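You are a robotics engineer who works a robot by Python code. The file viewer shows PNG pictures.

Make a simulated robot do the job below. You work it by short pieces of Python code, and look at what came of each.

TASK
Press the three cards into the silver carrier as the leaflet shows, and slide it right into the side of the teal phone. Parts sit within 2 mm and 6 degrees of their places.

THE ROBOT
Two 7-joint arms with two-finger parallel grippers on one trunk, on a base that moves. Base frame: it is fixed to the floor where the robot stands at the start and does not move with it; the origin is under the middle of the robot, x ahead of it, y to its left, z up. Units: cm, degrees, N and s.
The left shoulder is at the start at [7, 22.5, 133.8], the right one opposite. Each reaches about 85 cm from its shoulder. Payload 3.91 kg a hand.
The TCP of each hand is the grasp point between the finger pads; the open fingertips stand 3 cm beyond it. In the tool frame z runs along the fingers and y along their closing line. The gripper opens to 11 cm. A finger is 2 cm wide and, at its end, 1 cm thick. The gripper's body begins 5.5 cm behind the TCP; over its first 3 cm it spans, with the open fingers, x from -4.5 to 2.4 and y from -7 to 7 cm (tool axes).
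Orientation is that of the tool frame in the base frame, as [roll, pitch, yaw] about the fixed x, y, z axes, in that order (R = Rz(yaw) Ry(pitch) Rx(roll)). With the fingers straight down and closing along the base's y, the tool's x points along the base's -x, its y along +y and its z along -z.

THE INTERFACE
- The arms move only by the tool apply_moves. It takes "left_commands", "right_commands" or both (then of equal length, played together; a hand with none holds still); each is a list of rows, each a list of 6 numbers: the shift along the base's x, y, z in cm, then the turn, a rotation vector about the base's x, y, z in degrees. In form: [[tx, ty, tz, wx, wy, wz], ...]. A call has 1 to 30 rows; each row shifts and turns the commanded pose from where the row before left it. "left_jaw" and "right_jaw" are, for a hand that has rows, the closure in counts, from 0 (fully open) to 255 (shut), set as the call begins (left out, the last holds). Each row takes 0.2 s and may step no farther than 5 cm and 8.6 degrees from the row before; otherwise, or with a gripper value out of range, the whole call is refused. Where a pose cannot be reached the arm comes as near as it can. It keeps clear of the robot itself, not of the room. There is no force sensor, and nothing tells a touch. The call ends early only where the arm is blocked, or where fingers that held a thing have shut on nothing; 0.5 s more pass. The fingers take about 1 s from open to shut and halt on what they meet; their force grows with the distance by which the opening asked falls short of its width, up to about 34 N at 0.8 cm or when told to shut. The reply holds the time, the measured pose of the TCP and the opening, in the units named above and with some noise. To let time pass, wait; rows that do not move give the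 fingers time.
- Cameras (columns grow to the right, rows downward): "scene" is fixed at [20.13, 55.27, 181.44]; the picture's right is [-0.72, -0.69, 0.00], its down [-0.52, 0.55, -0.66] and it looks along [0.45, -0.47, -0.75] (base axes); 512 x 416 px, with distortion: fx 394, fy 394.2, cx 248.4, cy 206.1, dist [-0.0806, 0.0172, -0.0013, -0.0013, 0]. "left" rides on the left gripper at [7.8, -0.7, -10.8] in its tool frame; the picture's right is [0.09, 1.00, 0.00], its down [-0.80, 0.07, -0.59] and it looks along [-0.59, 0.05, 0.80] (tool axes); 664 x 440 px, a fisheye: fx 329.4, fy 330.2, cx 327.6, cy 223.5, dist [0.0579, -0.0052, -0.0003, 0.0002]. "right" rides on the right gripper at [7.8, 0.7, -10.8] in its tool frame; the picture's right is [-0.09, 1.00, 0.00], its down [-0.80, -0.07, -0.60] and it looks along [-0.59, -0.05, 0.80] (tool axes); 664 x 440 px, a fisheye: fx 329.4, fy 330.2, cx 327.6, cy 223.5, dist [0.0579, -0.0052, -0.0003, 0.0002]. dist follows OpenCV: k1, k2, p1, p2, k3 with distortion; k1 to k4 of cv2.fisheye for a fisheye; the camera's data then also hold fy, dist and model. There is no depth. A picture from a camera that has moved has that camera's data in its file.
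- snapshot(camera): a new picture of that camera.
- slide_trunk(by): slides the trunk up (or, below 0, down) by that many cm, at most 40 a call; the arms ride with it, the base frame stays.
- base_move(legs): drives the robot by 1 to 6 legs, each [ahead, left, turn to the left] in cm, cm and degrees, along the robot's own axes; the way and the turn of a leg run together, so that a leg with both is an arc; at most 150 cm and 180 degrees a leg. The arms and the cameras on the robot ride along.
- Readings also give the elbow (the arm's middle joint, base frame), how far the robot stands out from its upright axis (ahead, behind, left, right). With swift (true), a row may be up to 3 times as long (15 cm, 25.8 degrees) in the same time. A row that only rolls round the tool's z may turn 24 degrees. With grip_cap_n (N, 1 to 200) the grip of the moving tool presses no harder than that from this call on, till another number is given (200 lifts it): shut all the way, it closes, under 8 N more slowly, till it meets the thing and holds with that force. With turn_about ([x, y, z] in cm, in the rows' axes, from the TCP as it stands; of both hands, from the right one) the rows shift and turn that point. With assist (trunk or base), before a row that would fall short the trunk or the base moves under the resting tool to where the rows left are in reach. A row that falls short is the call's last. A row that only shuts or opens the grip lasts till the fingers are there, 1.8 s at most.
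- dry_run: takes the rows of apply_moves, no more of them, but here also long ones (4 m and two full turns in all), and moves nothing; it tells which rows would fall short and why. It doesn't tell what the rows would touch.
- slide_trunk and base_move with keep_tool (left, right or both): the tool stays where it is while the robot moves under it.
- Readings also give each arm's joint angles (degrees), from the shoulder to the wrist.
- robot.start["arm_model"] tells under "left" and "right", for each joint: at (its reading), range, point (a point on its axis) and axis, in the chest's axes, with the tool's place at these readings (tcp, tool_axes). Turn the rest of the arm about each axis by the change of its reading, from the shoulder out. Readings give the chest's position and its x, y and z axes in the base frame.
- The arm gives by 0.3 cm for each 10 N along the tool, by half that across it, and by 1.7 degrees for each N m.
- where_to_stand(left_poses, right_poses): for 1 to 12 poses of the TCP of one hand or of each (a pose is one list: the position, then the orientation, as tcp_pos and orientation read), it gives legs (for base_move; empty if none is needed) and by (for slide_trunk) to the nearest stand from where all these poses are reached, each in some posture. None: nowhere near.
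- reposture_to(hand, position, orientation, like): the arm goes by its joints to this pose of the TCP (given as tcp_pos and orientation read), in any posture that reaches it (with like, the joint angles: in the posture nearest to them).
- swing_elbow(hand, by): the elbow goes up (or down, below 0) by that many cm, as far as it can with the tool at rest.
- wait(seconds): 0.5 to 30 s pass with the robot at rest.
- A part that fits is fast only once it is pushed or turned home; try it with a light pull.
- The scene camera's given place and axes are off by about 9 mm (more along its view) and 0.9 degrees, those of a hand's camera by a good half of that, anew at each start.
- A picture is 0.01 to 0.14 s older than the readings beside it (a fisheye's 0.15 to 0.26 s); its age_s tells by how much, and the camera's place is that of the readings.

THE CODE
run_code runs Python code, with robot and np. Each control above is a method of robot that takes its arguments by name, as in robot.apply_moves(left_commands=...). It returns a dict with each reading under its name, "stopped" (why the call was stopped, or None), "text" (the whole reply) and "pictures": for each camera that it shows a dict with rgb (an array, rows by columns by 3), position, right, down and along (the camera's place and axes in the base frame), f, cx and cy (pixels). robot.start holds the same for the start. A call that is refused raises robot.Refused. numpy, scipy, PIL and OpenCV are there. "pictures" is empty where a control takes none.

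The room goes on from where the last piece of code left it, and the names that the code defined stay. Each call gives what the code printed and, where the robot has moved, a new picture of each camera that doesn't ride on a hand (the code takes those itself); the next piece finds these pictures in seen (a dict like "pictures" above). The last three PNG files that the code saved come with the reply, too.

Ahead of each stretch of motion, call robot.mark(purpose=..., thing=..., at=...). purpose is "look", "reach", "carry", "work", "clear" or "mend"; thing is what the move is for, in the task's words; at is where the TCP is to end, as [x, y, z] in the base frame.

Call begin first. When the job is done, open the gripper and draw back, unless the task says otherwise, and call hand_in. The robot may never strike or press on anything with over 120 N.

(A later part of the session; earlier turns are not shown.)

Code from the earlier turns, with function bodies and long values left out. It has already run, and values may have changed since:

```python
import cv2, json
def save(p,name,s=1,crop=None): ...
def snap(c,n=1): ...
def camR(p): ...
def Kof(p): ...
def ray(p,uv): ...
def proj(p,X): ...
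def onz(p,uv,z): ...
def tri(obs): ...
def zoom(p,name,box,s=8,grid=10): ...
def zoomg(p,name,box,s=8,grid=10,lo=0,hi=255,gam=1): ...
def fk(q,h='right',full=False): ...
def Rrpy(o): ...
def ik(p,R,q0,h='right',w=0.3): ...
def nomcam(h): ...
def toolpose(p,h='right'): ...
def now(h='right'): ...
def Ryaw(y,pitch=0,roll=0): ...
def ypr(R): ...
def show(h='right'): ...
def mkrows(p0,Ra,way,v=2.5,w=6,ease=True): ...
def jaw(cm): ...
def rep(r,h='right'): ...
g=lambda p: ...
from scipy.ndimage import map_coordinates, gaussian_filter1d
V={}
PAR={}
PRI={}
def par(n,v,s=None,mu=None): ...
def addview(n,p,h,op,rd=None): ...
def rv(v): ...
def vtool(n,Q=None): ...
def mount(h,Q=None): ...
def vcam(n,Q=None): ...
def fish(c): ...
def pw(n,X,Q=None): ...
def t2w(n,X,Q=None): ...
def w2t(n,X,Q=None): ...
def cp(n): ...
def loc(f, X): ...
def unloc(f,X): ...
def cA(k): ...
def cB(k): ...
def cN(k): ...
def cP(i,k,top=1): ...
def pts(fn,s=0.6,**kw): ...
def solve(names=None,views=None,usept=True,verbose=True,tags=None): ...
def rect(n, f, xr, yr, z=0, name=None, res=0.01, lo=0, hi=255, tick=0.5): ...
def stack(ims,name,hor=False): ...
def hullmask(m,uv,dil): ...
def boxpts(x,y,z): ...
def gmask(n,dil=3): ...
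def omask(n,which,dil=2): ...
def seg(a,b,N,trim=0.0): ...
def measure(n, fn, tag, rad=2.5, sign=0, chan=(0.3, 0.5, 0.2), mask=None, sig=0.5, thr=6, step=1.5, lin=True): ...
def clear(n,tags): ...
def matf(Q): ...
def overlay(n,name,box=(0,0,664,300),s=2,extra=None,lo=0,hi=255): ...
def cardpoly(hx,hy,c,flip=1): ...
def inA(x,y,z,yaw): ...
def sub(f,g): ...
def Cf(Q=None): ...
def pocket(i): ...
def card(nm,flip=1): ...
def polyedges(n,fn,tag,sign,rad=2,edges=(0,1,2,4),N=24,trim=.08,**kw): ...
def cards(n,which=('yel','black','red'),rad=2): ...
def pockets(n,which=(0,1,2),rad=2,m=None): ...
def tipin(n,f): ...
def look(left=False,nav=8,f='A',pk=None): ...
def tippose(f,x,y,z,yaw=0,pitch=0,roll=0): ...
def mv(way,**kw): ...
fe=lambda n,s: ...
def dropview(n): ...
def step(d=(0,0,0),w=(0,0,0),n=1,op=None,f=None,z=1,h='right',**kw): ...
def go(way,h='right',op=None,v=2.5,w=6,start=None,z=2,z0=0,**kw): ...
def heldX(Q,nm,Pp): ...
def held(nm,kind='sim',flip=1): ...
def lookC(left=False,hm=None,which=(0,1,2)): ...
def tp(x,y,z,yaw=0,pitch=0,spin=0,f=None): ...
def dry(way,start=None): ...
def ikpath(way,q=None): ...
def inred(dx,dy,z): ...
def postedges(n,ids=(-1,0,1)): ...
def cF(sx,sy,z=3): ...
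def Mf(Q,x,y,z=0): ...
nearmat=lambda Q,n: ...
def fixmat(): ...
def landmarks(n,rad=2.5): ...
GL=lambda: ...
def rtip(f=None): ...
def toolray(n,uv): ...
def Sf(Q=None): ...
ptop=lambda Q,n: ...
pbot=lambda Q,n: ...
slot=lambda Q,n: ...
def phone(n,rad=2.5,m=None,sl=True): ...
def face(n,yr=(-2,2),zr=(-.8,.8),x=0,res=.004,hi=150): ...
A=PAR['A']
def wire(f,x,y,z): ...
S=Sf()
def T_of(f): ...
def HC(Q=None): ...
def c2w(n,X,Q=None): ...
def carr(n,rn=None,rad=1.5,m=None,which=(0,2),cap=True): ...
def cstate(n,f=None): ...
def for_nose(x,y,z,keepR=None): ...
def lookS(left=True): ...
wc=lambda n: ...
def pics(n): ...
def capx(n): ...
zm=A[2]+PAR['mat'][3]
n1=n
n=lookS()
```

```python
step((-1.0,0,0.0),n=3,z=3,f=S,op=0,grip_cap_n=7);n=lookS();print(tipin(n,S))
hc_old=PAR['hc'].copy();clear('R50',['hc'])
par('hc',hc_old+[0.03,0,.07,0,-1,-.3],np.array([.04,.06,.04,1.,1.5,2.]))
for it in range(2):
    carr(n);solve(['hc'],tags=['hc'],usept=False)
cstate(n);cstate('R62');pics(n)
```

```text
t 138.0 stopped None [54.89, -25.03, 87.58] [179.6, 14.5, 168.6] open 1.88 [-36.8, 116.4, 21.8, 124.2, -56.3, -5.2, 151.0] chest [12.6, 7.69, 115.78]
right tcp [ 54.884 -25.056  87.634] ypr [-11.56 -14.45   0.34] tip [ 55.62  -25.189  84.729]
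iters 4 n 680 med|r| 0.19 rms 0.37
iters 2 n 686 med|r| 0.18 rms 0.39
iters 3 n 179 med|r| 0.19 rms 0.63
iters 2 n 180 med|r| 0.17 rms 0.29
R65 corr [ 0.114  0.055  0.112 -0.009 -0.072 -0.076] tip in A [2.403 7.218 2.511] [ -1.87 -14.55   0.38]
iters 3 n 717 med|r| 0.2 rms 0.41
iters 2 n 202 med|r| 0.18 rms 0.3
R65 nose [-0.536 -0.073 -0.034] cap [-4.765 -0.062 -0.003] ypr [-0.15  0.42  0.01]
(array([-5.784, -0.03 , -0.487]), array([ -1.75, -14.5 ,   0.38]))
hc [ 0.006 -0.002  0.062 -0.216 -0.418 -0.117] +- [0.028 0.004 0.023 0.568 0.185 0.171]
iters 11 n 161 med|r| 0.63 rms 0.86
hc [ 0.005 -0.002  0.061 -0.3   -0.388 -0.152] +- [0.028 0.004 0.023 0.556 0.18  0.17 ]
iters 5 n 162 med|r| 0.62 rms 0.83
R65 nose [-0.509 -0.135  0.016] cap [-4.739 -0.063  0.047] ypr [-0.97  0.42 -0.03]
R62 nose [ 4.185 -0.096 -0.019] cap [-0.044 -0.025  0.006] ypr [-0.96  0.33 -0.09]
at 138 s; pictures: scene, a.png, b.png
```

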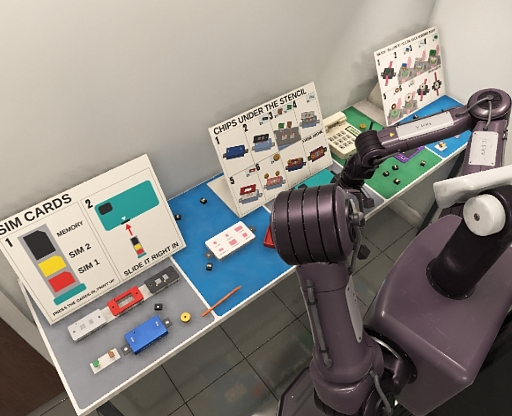

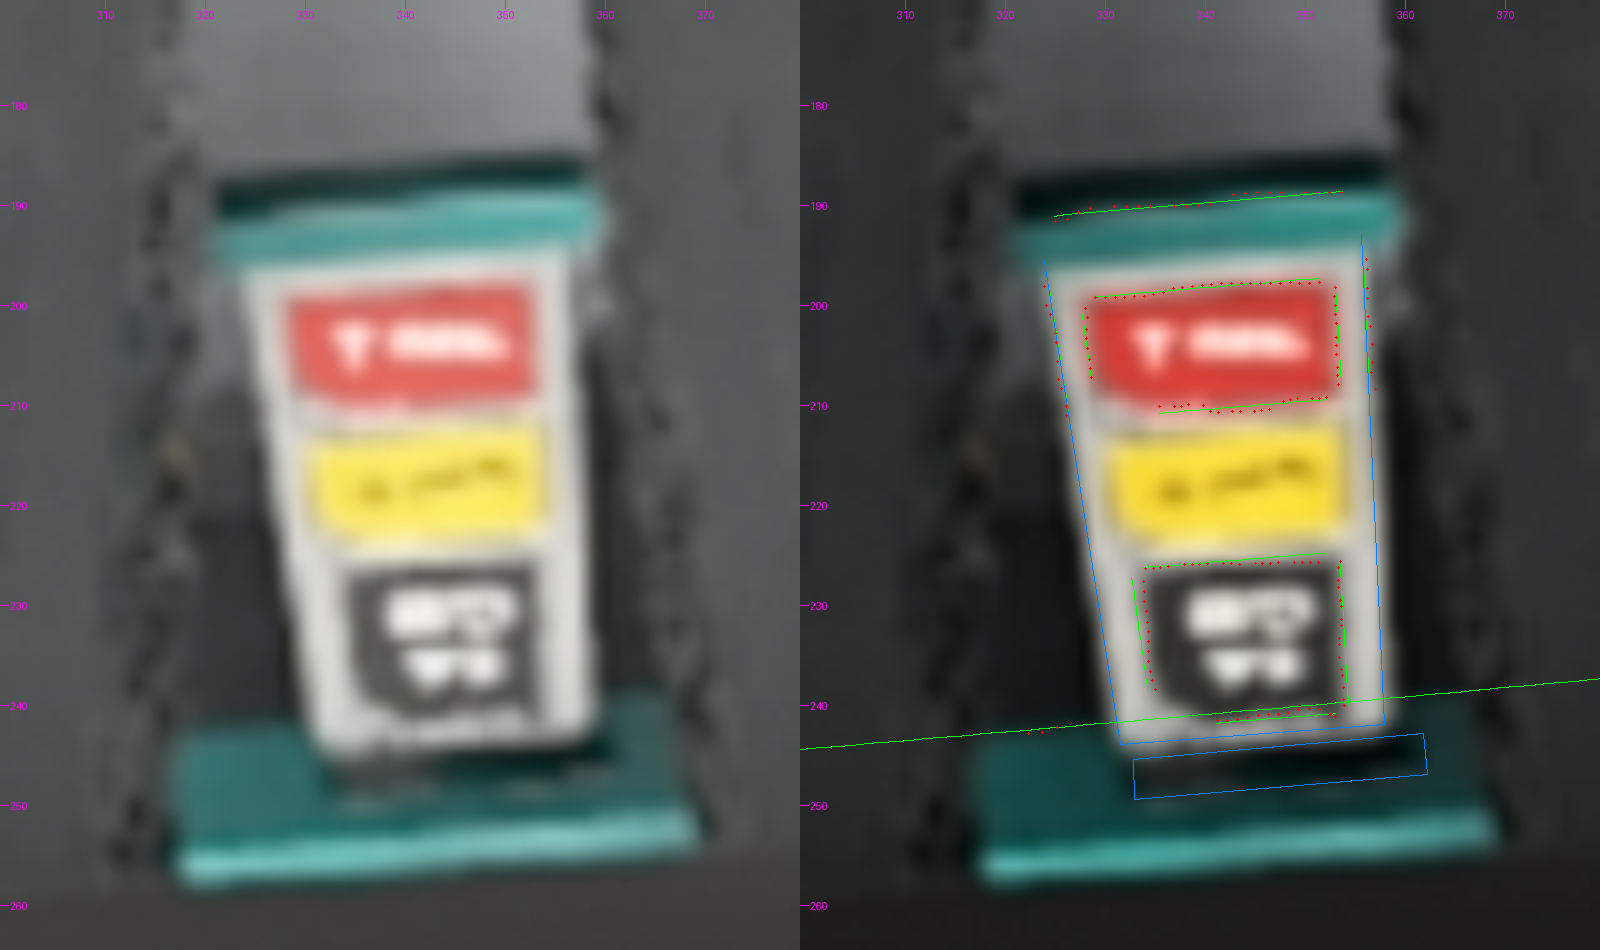

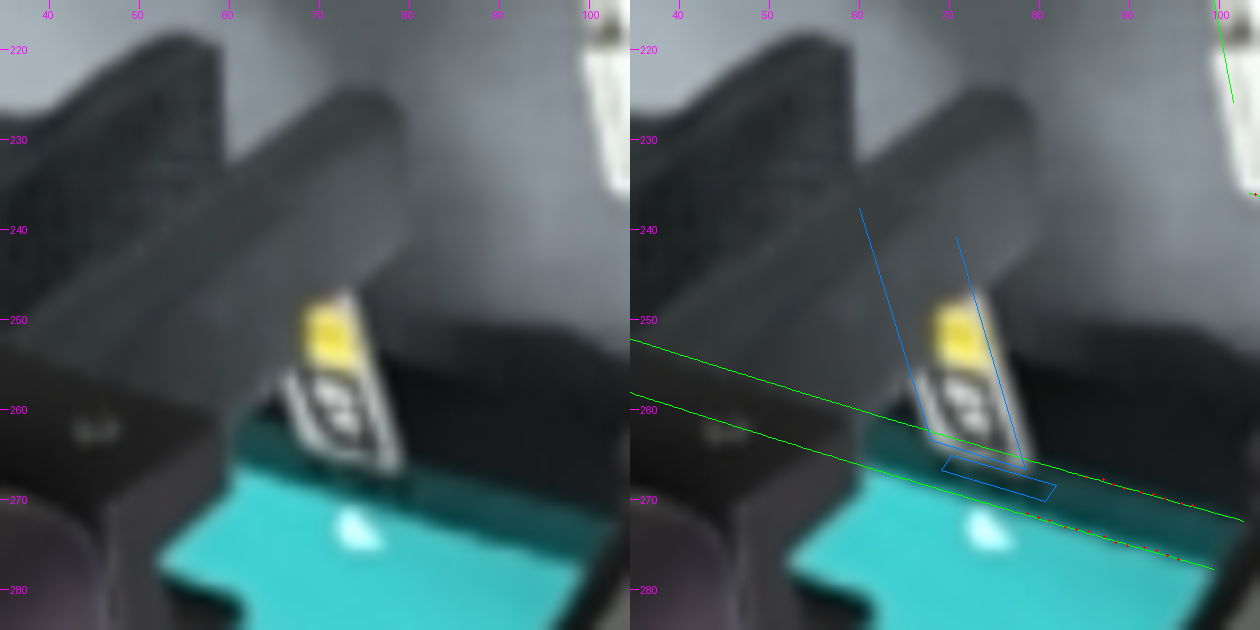

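```python
robot.mark(purpose='work',thing='silver carrier',at=tippose(S,-1.07,0,-0.5,-1.7,-14.6)[0].tolist())
step((0.25,0.09,0.0),n=1,z=3,f=S);n=lookS(False);X=cstate(n)
if abs(X[0,1]+.03)<.07 and abs(X[0,2])<.06:
    step((0.9,-0.01-X[0,1]*.5,0.02-X[0,2]*.5),n=5,z=3,f=S);n=lookS()
pics(n)
```

```text
t 138.9 stopped None [55.21, -24.88, 87.68] [179.6, 14.5, 168.6] open 1.88 [-37.1, 116.9, 22.2, 123.8, -56.1, -4.8, 151.2] chest [12.6, 7.68, 115.78]
right tcp [ 55.274 -24.873  87.798] ypr [-11.49 -14.52   0.26] tip [ 56.014 -25.009  84.893]
iters 4 n 686 med|r| 0.2 rms 0.38
iters 1 n 685 med|r| 0.2 rms 0.37
R66 corr [ 0.004 -0.053  0.078  0.035 -0.041 -0.082] tip in A [2.635 7.319 2.608] [ -1.85 -14.54   0.37]
iters 3 n 721 med|r| 0.22 rms 0.39
R66 nose [-0.277 -0.033  0.113] cap [-4.507  0.038  0.145] ypr [-0.95  0.42 -0.03]
R66 nose [-0.277 -0.033  0.113] cap [-4.507  0.038  0.145] ypr [-0.95  0.42 -0.03]
at 139 s; pictures: scene, a.png
```

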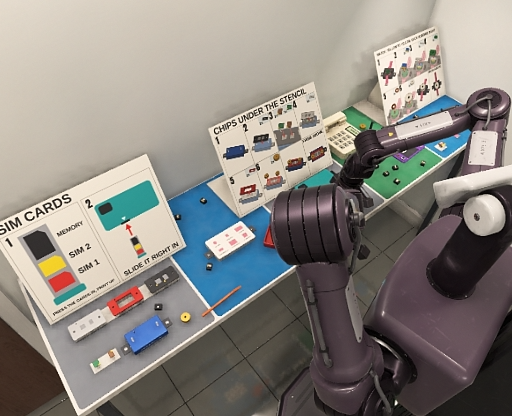

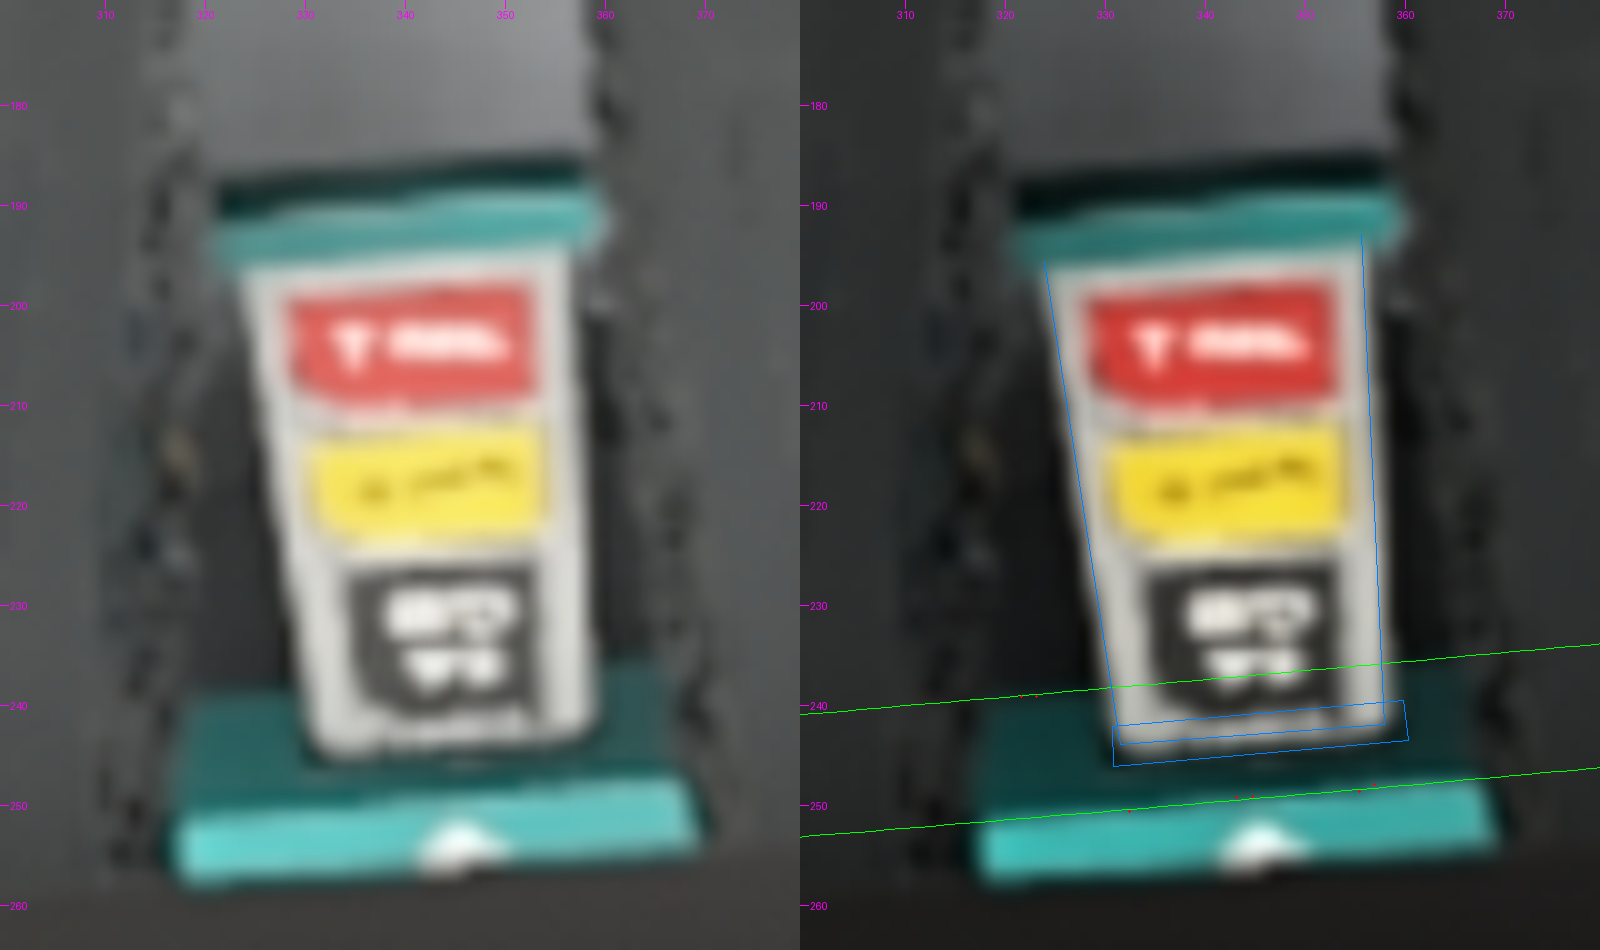

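```python
step((0.08,0.0,-0.11),n=1,z=3,f=S);n=lookS(False);X=cstate(n)
if abs(X[0,1]+.03)<.07 and abs(X[0,2]+.01)<.06:
    step((0.85,-0.01-X[0,1]*.5,0.01-X[0,2]*.5),n=5,z=3,f=S);n=lookS()
pics(n)
```

```text
t 139.8 stopped None [55.34, -24.88, 87.57] [179.7, 14.5, 168.5] open 1.88 [-37.6, 117.1, 22.2, 123.5, -55.7, -4.9, 151.0] chest [12.6, 7.69, 115.78]
right tcp [ 55.246 -25.083  87.641] ypr [-11.51 -14.49   0.42] tip [ 55.986 -25.211  84.736]
iters 3 n 689 med|r| 0.2 rms 0.42
iters 2 n 688 med|r| 0.21 rms 0.42
R67 corr [ 0.062 -0.036  0.003  0.002 -0.025 -0.031] tip in A [2.756 7.249 2.4  ] [ -1.85 -14.52   0.37]
iters 3 n 720 med|r| 0.21 rms 0.43
R67 nose [-0.156 -0.101 -0.097] cap [-4.386 -0.031 -0.064] ypr [-0.95  0.44 -0.03]
R67 nose [-0.156 -0.101 -0.097] cap [-4.386 -0.031 -0.064] ypr [-0.95  0.44 -0.03]
at 140 s; pictures: scene, a.png
```

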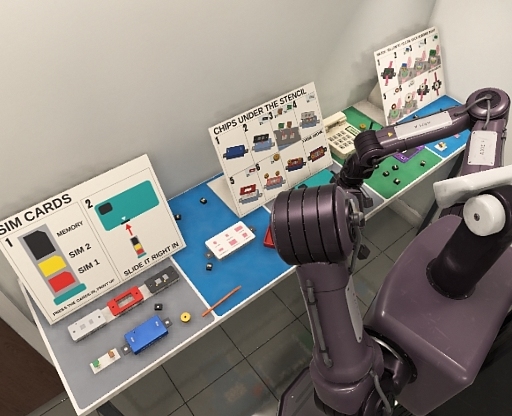

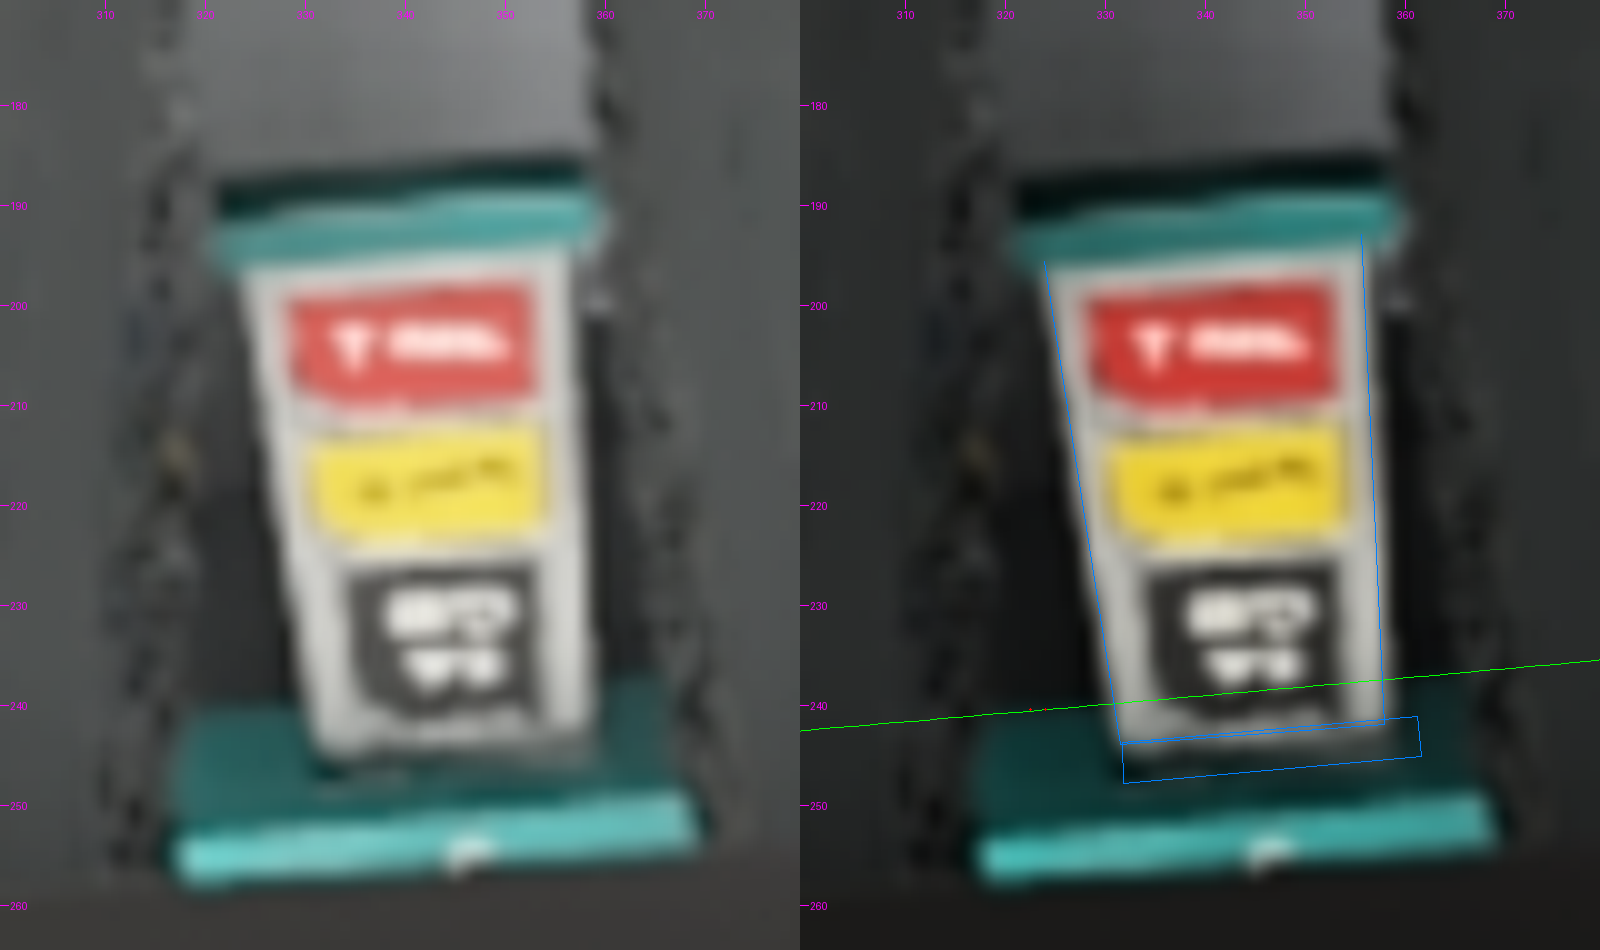

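```python
step((0.0,0.035,0.04),n=2,z=3,f=S);n=lookS(False);X=cstate(n)
if abs(X[0,1]+.03)<.08 and abs(X[0,2]+.01)<.08:
    step((0.75,0,0.01-X[0,2]*.5),n=5,z=3,f=S);n=lookS()
pics(n)
```

```text
t 140.9 stopped None [55.26, -24.88, 87.55] [179.6, 14.5, 168.5] open 1.88 [-37.5, 117.1, 22.3, 123.6, -55.9, -4.8, 151.1] chest [12.6, 7.68, 115.78]
right tcp [ 55.315 -24.947  87.771] ypr [-11.59 -14.49   0.27] tip [ 56.053 -25.084  84.867]
iters 3 n 687 med|r| 0.2 rms 0.39
iters 2 n 688 med|r| 0.2 rms 0.4
R68 corr [ 0.055 -0.038  0.051  0.038 -0.047  0.004] tip in A [2.733 7.313 2.504] [ -1.87 -14.53   0.38]
iters 3 n 720 med|r| 0.21 rms 0.41
R68 nose [-0.179 -0.04   0.008] cap [-4.409  0.032  0.04 ] ypr [-0.97  0.43 -0.02]
R68 nose [-0.179 -0.04   0.008] cap [-4.409  0.032  0.04 ] ypr [-0.97  0.43 -0.02]
t 142.6 stopped None [56.1, -24.95, 87.67] [179.6, 14.5, 168.5] open 1.88 [-38.5, 118.2, 22.9, 122.1, -55.2, -3.9, 150.9] chest [12.61, 7.69, 115.78]
right tcp [ 56.097 -25.078  87.877] ypr [-11.54 -14.53   0.38] tip [ 56.839 -25.209  84.973]
iters 4 n 689 med|r| 0.2 rms 0.4
iters 2 n 692 med|r| 0.19 rms 0.4
iters 3 n 178 med|r| 0.16 rms 0.61
iters 2 n 180 med|r| 0.17 rms 0.29
R69 corr [ 0.018 -0.053  0.009 -0.014 -0.049 -0.013] tip in A [3.517 7.33  2.575] [ -1.85 -14.56   0.39]
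iters 3 n 764 med|r| 0.21 rms 0.42
iters 2 n 195 med|r| 0.17 rms 0.29
R69 nose [ 0.605 -0.019  0.078] cap [-3.625  0.05   0.109] ypr [-0.94  0.42 -0.01]
at 143 s; pictures: scene, a.png, b.png
```

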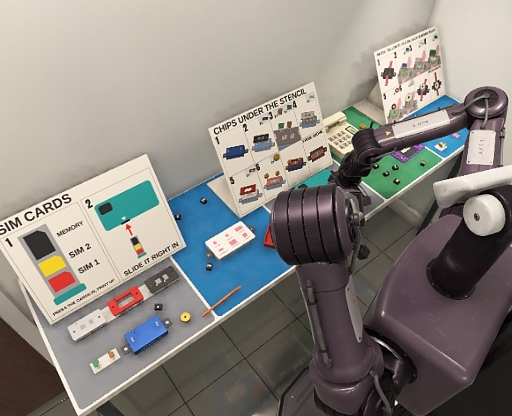

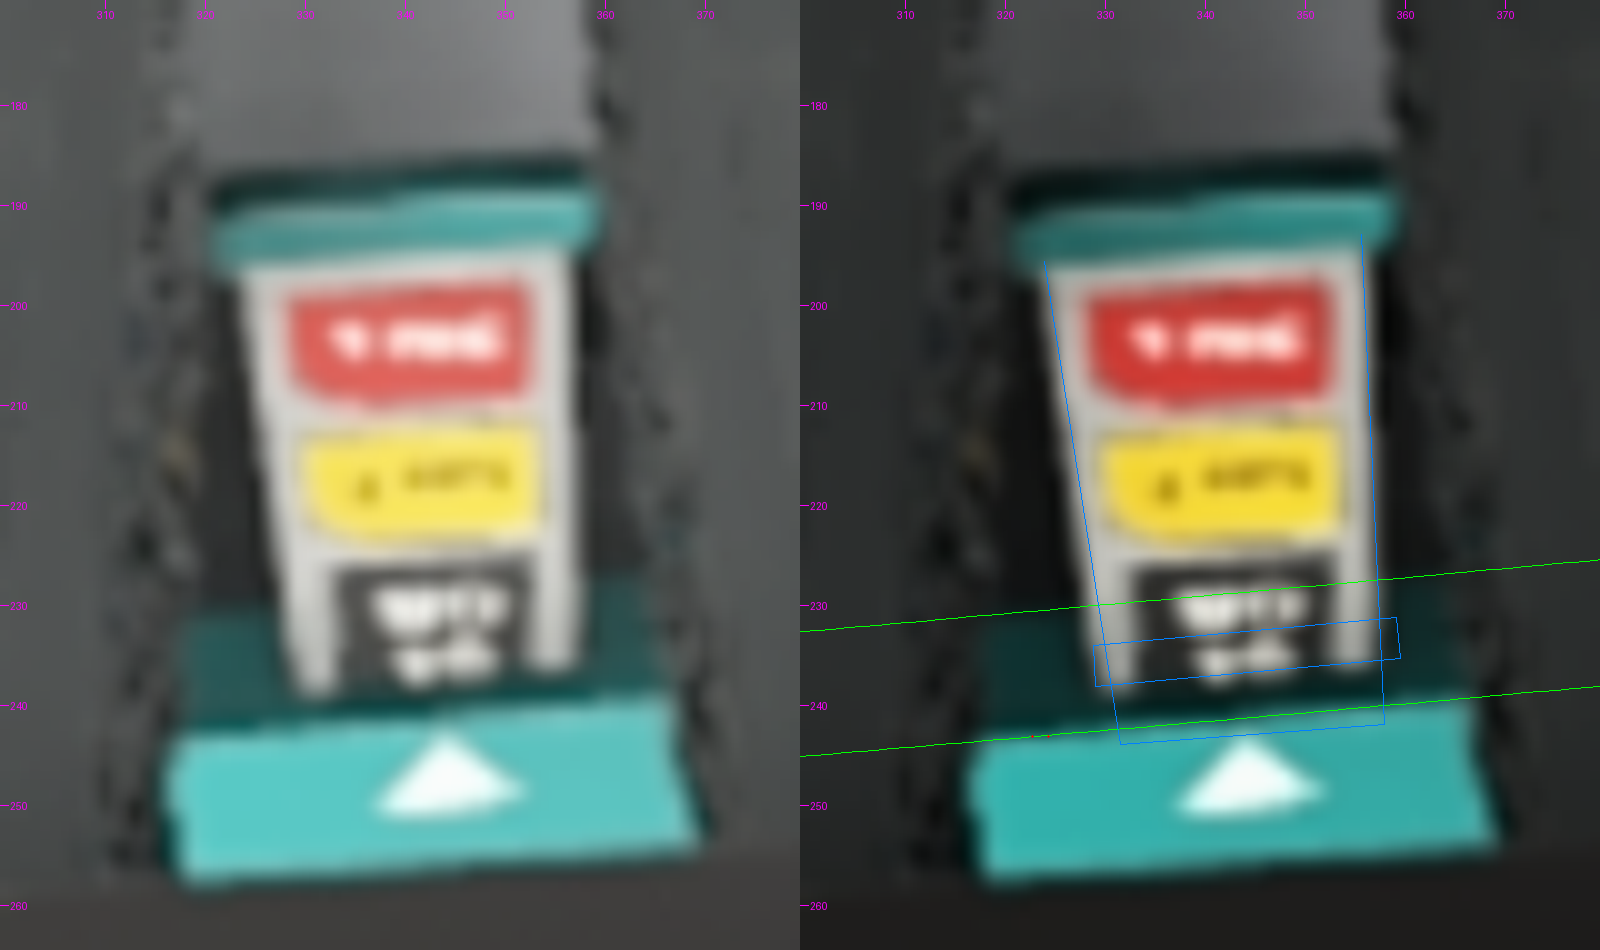

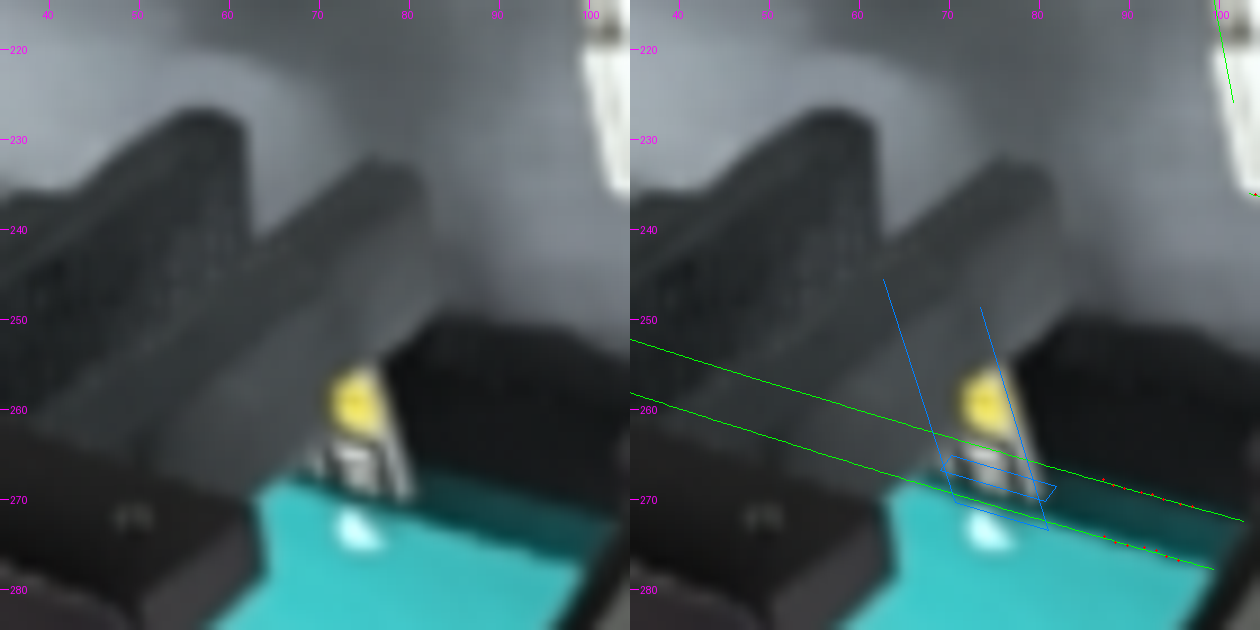

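```python
def capv(n):
    I=V[n]['p']['f32']@np.array([.3,.5,.2],np.float32);us=np.arange(326,354,.5);vs=np.arange(180,194,.1)
    pr=np.array([cv2.remap(I,us[None].astype(np.float32),(v-(us-340)*.082)[None].astype(np.float32),cv2.INTER_CUBIC).mean() for v in vs])
    g=gaussian_filter1d(pr,4,order=1);i=[k for k in range(1,len(g)-1) if g[k]>.45*g.max() and g[k]>=g[k-1] and g[k]>g[k+1]][0];return round(vs[i],2)
print({k:capv(k) for k in ('R52','R53','R54','R55','R56','R57','R62','R63','R64','R65','R69')})
step((2.6,-0.09,-0.08),n=8,z=3,f=S,op=0,grip_cap_n=4);n=lookS(False);print('in hand',capv(n))
step((0.6,0,0),n=4,z=3,f=S,op=0,grip_cap_n=1);n=lookS(False);print('in hand',capv(n));capx(n)
pics(n)
```

```text
{'R52': np.float64(188.5), 'R53': np.float64(188.5), 'R54': np.float64(188.3), 'R55': np.float64(186.7), 'R56': np.float64(186.7), 'R57': np.float64(186.7), 'R62': np.float64(189.0), 'R63': np.float64(189.0), 'R64': np.float64(189.6), 'R65': np.float64(189.6), 'R69': np.float64(189.4)}
t 144.9 stopped None [58.7, -25.58, 87.57] [180.0, 14.8, 168.5] open 1.89 [-42.2, 121.8, 24.8, 116.8, -52.8, -1.8, 150.0] chest [12.62, 7.69, 115.78]
right tcp [ 58.715 -25.659  87.659] ypr [-11.36 -14.86   0.15] tip [ 59.47  -25.803  84.76 ]
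iters 3 n 550 med|r| 0.15 rms 0.3
iters 1 n 550 med|r| 0.15 rms 0.3
R70 corr [ 0.007 -0.006  0.     0.022 -0.023 -0.02 ] tip in A [6.186 7.202 2.411] [ -1.77 -14.85   0.1 ]
iters 3 n 649 med|r| 0.2 rms 0.36
R70 nose [ 3.271 -0.139 -0.065] cap [-0.958 -0.069 -0.054] ypr [-0.94  0.15 -0.29]
in hand 189.6
t 146.4 stopped None [59.21, -25.62, 87.58] [179.7, 14.7, 168.6] open 1.89 [-42.7, 122.3, 25.1, 115.6, -52.4, -0.9, 149.4] chest [12.63, 7.73, 115.78]
right tcp [ 59.225 -25.734  87.741] ypr [-11.4 -14.6   0.4] tip [ 59.971 -25.863  84.838]
iters 4 n 507 med|r| 0.16 rms 0.32
iters 2 n 505 med|r| 0.15 rms 0.32
R71 corr [ 0.002 -0.073 -0.018 -0.034 -0.032  0.033] tip in A [6.698 7.177 2.436] [ -1.68 -14.69   0.32]
iters 3 n 612 med|r| 0.2 rms 0.37
R71 nose [ 3.784 -0.151 -0.054] cap [-0.445 -0.093 -0.032] ypr [-0.79  0.3  -0.07]
in hand 189.6
R71 edges at cap-top level [(-1.22, 1.4), (-0.9, 10.0), (-0.74, -3.6), (-0.48, 7.4), (-0.26, -8.2), (0.02, -4.2), (0.32, 12.3), (0.64, 2.0), (0.72, 2.7), (0.82, 3.0)]
at 146 s; pictures: scene, a.png
```

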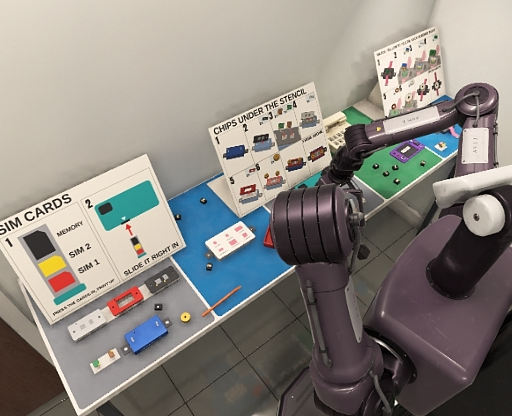

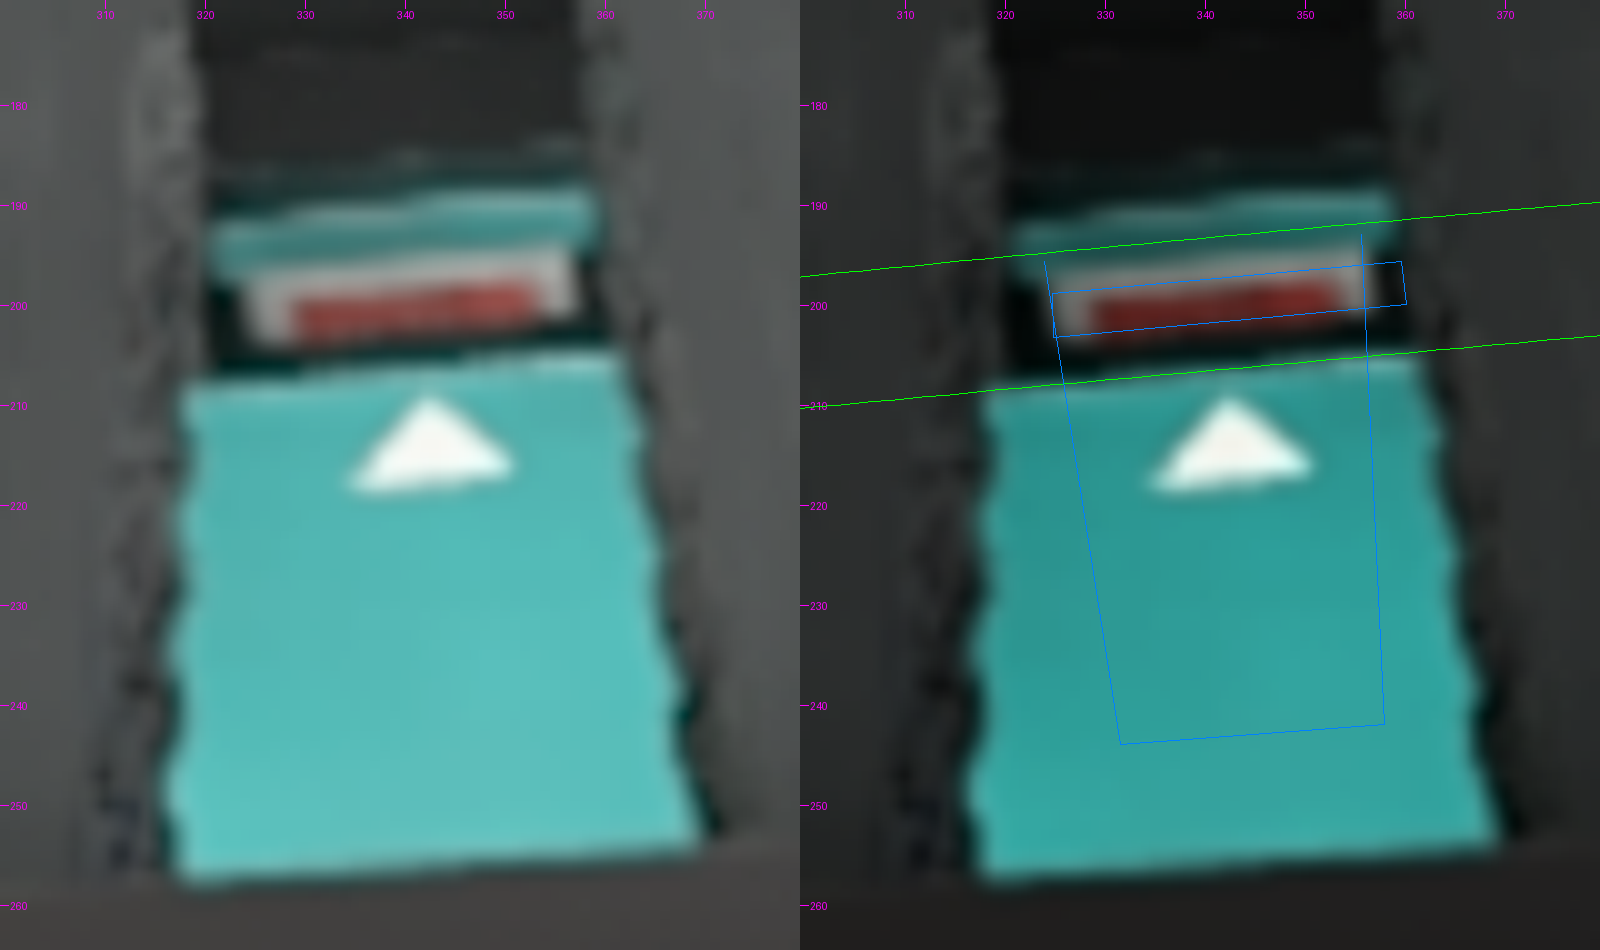

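```python
step((0.28,0.03,0),n=2,z=3,f=S);n=lookS(False);print('in hand',capv(n));capx(n)
step((0.3,0.0,0),n=3,z=3,f=S);n=lookS(False);print('in hand',capv(n));capx(n);print(tipin(n,S))
pics(n)
```

```text
t 147.5 stopped None [59.42, -25.72, 87.51] [179.7, 14.6, 168.6] open 1.89 [-42.9, 122.5, 25.2, 115.2, -52.3, -0.7, 149.4] chest [12.62, 7.73, 115.78]
right tcp [ 59.377 -25.811  87.815] ypr [-11.4  -14.62   0.36] tip [ 60.123 -25.942  84.912]
iters 3 n 493 med|r| 0.14 rms 0.32
iters 1 n 493 med|r| 0.14 rms 0.32
R72 corr [-0.016 -0.01  -0.023 -0.041 -0.062  0.027] tip in A [6.862 7.177 2.433] [ -1.68 -14.68   0.3 ]
iters 3 n 603 med|r| 0.2 rms 0.4
R72 nose [ 3.948 -0.151 -0.059] cap [-0.281 -0.092 -0.035] ypr [-0.8   0.32 -0.09]
in hand 189.5
R72 edges at cap-top level [(-1.04, 1.1), (-0.72, 9.7), (-0.58, -3.9), (-0.32, 8.1), (-0.08, -10.1), (0.32, 13.7), (0.5, -1.7), (0.64, 2.8), (0.7, 2.6), (0.82, 2.9)]
t 148.8 stopped None [59.6, -25.76, 87.52] [179.8, 14.4, 168.5] open 1.89 [-43.5, 123.2, 25.6, 114.5, -52.2, -0.3, 149.5] chest [12.63, 7.68, 115.81]
right tcp [ 59.749 -25.93   87.726] ypr [-11.45 -14.45   0.11] tip [ 60.484 -26.072  84.821]
iters 3 n 472 med|r| 0.15 rms 0.31
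iters 1 n 474 med|r| 0.15 rms 0.32
R73 corr [-0.039  0.039  0.008  0.03  -0.116  0.048] tip in A [7.109 7.185 2.423] [ -1.76 -14.53   0.21]
iters 3 n 585 med|r| 0.22 rms 0.38
R73 nose [ 4.196 -0.152 -0.08 ] cap [-0.033 -0.085 -0.047] ypr [-0.9   0.45 -0.18]
in hand 189.5
R73 edges at cap-top level [(-0.5, 8.6), (-0.34, -3.7), (-0.14, 4.3), (0.04, -10.3), (0.3, 11.8), (0.64, 2.8), (0.72, 3.2), (0.82, 3.4)]
(array([-1.078, -0.055, -0.58 ]), array([ -1.64, -14.48,   0.23]))
at 149 s; pictures: scene, a.png
```

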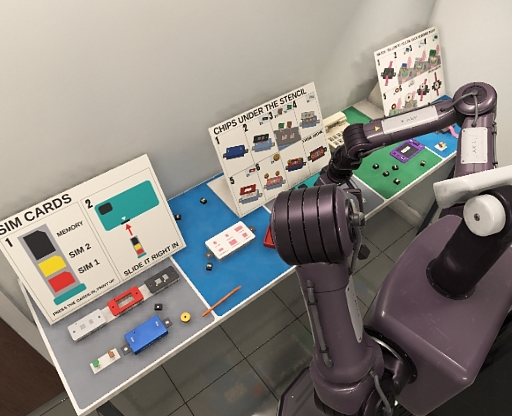

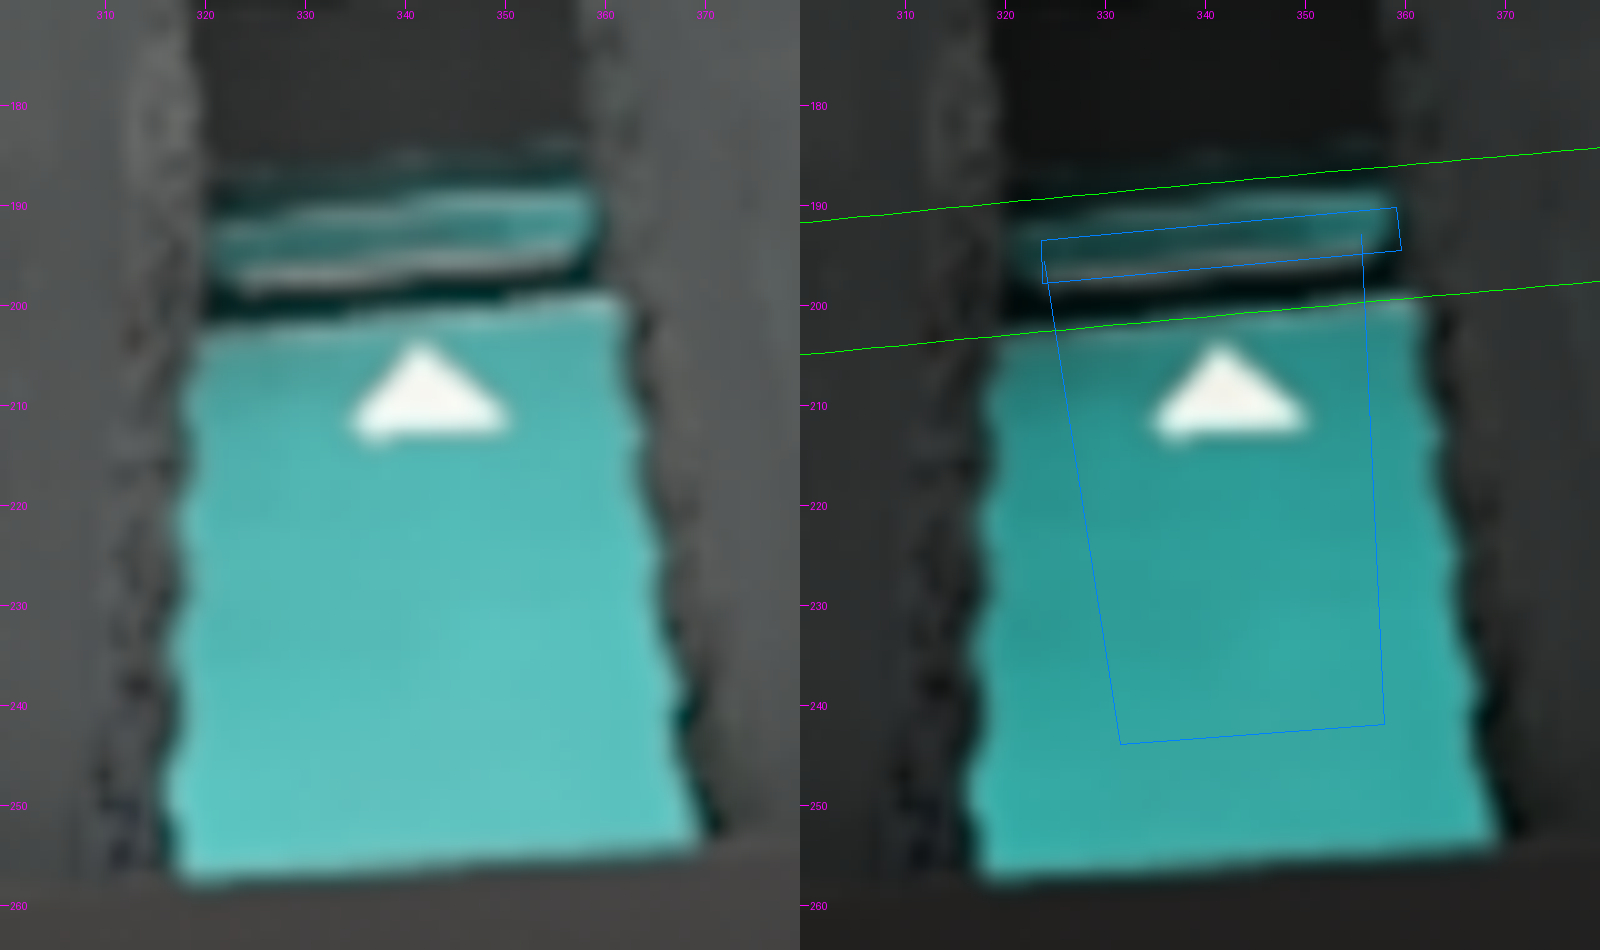

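```python
def rimg(n,f,xr,yr,z=0,res=.01):
    xs=np.arange(xr[0],xr[1],res);ys=np.arange(yr[0],yr[1],res);X,Y=np.meshgrid(xs,ys,indexing='ij')
    uv=pw(n,loc(f,np.c_[X.ravel(),Y.ravel(),np.full(X.size,z)])).reshape(X.shape+(2,)).astype(np.float32)
    return cv2.remap(V[n]['p']['f32'],uv[...,0],uv[...,1],cv2.INTER_CUBIC)@np.array([.3,.59,.11]),X,Y
Ckeep=PAR['C'].copy();rowsY=[];rowsB=[]
for k,x0,blk in [('R14',-.72,0),('R18',-.72,0),('R22',-.72,0),('R19',-.72,0),('R20',-.72,0),('R21',-.72,0),('R24',-.9,0),('R26',-.87,1),('R27',-.87,1),('R29',-.87,1),('R30',-.87,1),('R31',-.87,1),('R32',-.87,1),('R33',-.87,1),('R34',-.87,1),('R36',-.87,1),('R37',-.87,1),('R38',-.87,1),('R40',-.87,1),('R41',-.87,2),('R42',-.87,2),('R44',-.94,2),('R47',-.95,1),('R48',-.95,1)]:
    PAR['C']=np.array([x0,-.03,2.091,0.1]);PRI['C']=(PAR['C'].copy(),np.array([.1,.1,.0005,.1]))
    pockets(k,(2,) if blk==2 else (0,),rad=1.5)
    import io,contextlib
    with contextlib.redirect_stdout(io.StringIO()): solve(['C'],[k],tags=['pk'],usept=False)
    clear(k,['pk']);f=Cf();cam=unloc(f,vcam(k)[0])[0]
    I,X,Y=rimg(k,f,(-.3,.22),(-.52,.55));w=np.clip(np.percentile(I,85)-I-8,0,None);cy=np.array([(w*X).sum(),(w*Y).sum()])/w.sum()
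    s=f'{k} slope {np.round(-cam[:2]/cam[2],2)} C {PAR["C"][:2].round(3)} yellow {cy.round(3)}'
    if blk:
        I,X,Y=rimg(k,f,(.82,1.9),(-.42,.5));w=np.clip(I-np.percentile(I,10)-30,0,None);cb=np.array([(w*X).sum(),(w*Y).sum()])/w.sum();s+=f' black {cb.round(3)}'
    print(s)
PRI.pop('C');PAR['C']=Ckeep
```

```text
R14 slope [ 0.48 -0.02] C [-0.729 -0.043] yellow [0.041 0.071]
R18 slope [0.45 0.  ] C [-0.719 -0.044] yellow [-0.054  0.121]
R22 slope [ 0.37 -0.01] C [-0.714 -0.036] yellow [-0.057  0.014]
R19 slope [0.43 0.95] C [-0.709 -0.035] yellow [-0.076  0.119]
R20 slope [0.45 0.96] C [-0.704 -0.032] yellow [-0.069  0.11 ]
R21 slope [0.45 0.97] C [-0.712 -0.032] yellow [-0.069  0.12 ]
R24 slope [ 0.4  -0.02] C [-0.902 -0.032] yellow [-0.047  0.019]
R26 slope [0.38 1.11] C [-0.869 -0.017] yellow [-0.067  0.127] black [1.306 0.064]
R27 slope [0.42 1.16] C [-0.871 -0.022] yellow [-0.048  0.388] black [1.335 0.039]
R29 slope [0.51 1.2 ] C [-0.873 -0.022] yellow [-0.068  0.139] black [1.304 0.065]
R30 slope [0.52 1.23] C [-0.875 -0.023] yellow [-0.074  0.146] black [1.307 0.067]
R31 slope [0.52 1.23] C [-0.872 -0.02 ] yellow [-0.068  0.149] black [1.3   0.061]
R32 slope [2.   2.36] C [-0.863  0.008] yellow [-0.046  0.095] black [1.326 0.084]
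R33 slope [1.18 1.67] C [-0.866 -0.028] yellow [-0.066  0.13 ] black [1.293 0.062]
R34 slope [1.48 2.02] C [-0.868 -0.031] yellow [-0.063  0.174] black [1.329 0.081]
R36 slope [1.5  2.05] C [-0.864 -0.025] yellow [-0.072  0.19 ] black [1.334 0.073]
R37 slope [0.46 1.11] C [-0.871 -0.025] yellow [-0.073  0.132] black [1.3   0.064]
R38 slope [0.51 1.22] C [-0.879 -0.021] yellow [-0.059  0.142] black [1.319 0.065]
R40 slope [0.51 1.24] C [-0.876 -0.019] yellow [-0.066  0.138] black [1.309 0.055]
R41 slope [ 0.55 -0.  ] C [-0.867 -0.014] yellow [-0.11  -0.144] black [1.336 0.033]
R42 slope [ 0.56 -0.02] C [-0.863 -0.044] yellow [-0.09  -0.251] black [1.343 0.058]
R44 slope [ 0.56 -0.02] C [-0.936 -0.036] yellow [-0.05  -0.102] black [1.306 0.07 ]
R47 slope [ 1.12 -0.02] C [-0.961 -0.049] yellow [-0.046  0.084] black [1.36  0.061]
R48 slope [ 1.24 -0.02] C [-0.963 -0.065] yellow [-0.048  0.099] black [1.311 0.051]
at 149 s; pictures: none, as the robot has not moved
```

```python
robot.mark(purpose='work', thing='silver carrier', at=tippose(S,-1.37,-0.055,-0.6,-1.6,-14.5)[0].tolist())
step(op=2.5,z=3,grip_cap_n=15)
step([-0.85,0,0],n=2,z=1,f=S)
step(z=3,op=0,grip_cap_n=15)
n=lookS()
print(tipin(n,S)); capx(n); pics(n)
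```

```text
t 150.2 stopped None [59.75, -25.93, 87.53] [179.9, 14.7, 168.6] open 2.45 [-43.4, 123.0, 25.5, 114.6, -52.1, -0.5, 149.4] chest [12.63, 7.65, 115.81]
right tcp [ 59.719 -25.89   87.615] ypr [-11.46 -14.73   0.33] tip [ 60.47  -26.025  84.713]
t 151.0 stopped None [58.94, -25.67, 87.6] [179.5, 14.9, 168.6] open 2.49 [-42.4, 121.9, 24.9, 116.1, -52.5, -1.4, 149.6] chest [12.66, 7.66, 115.81]
right tcp [ 58.999 -25.697  87.632] ypr [-11.5  -14.94   0.36] tip [ 59.76  -25.833  84.734]
t 152.9 stopped None [58.92, -25.68, 87.57] [179.5, 14.8, 168.5] open 0.0 [-42.4, 121.8, 24.9, 116.1, -52.5, -1.4, 149.5] chest [12.68, 7.66, 115.81]
right tcp [ 58.98  -25.702  87.61 ] ypr [-11.54 -14.88   0.42] tip [ 59.739 -25.835  84.711]
iters 3 n 527 med|r| 0.15 rms 0.3
iters 1 n 522 med|r| 0.15 rms 0.3
iters 3 n 179 med|r| 0.17 rms 0.61
iters 2 n 181 med|r| 0.17 rms 0.3
R74 corr [ 0.056 -0.065  0.021 -0.024 -0.009  0.002] tip in A [6.497 7.139 2.406] [ -1.83 -14.85   0.44]
iters 3 n 680 med|r| 0.21 rms 0.37
iters 2 n 202 med|r| 0.17 rms 0.3
R74 nose [ 3.582 -0.203 -0.068] cap [-0.647 -0.136 -0.057] ypr [-0.92  0.14  0.04]
(array([-1.69 , -0.103, -0.596]), array([ -1.71, -14.79,   0.46]))
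R74 edges at cap-top level []
at 153 s; pictures: scene, a.png, b.png
```

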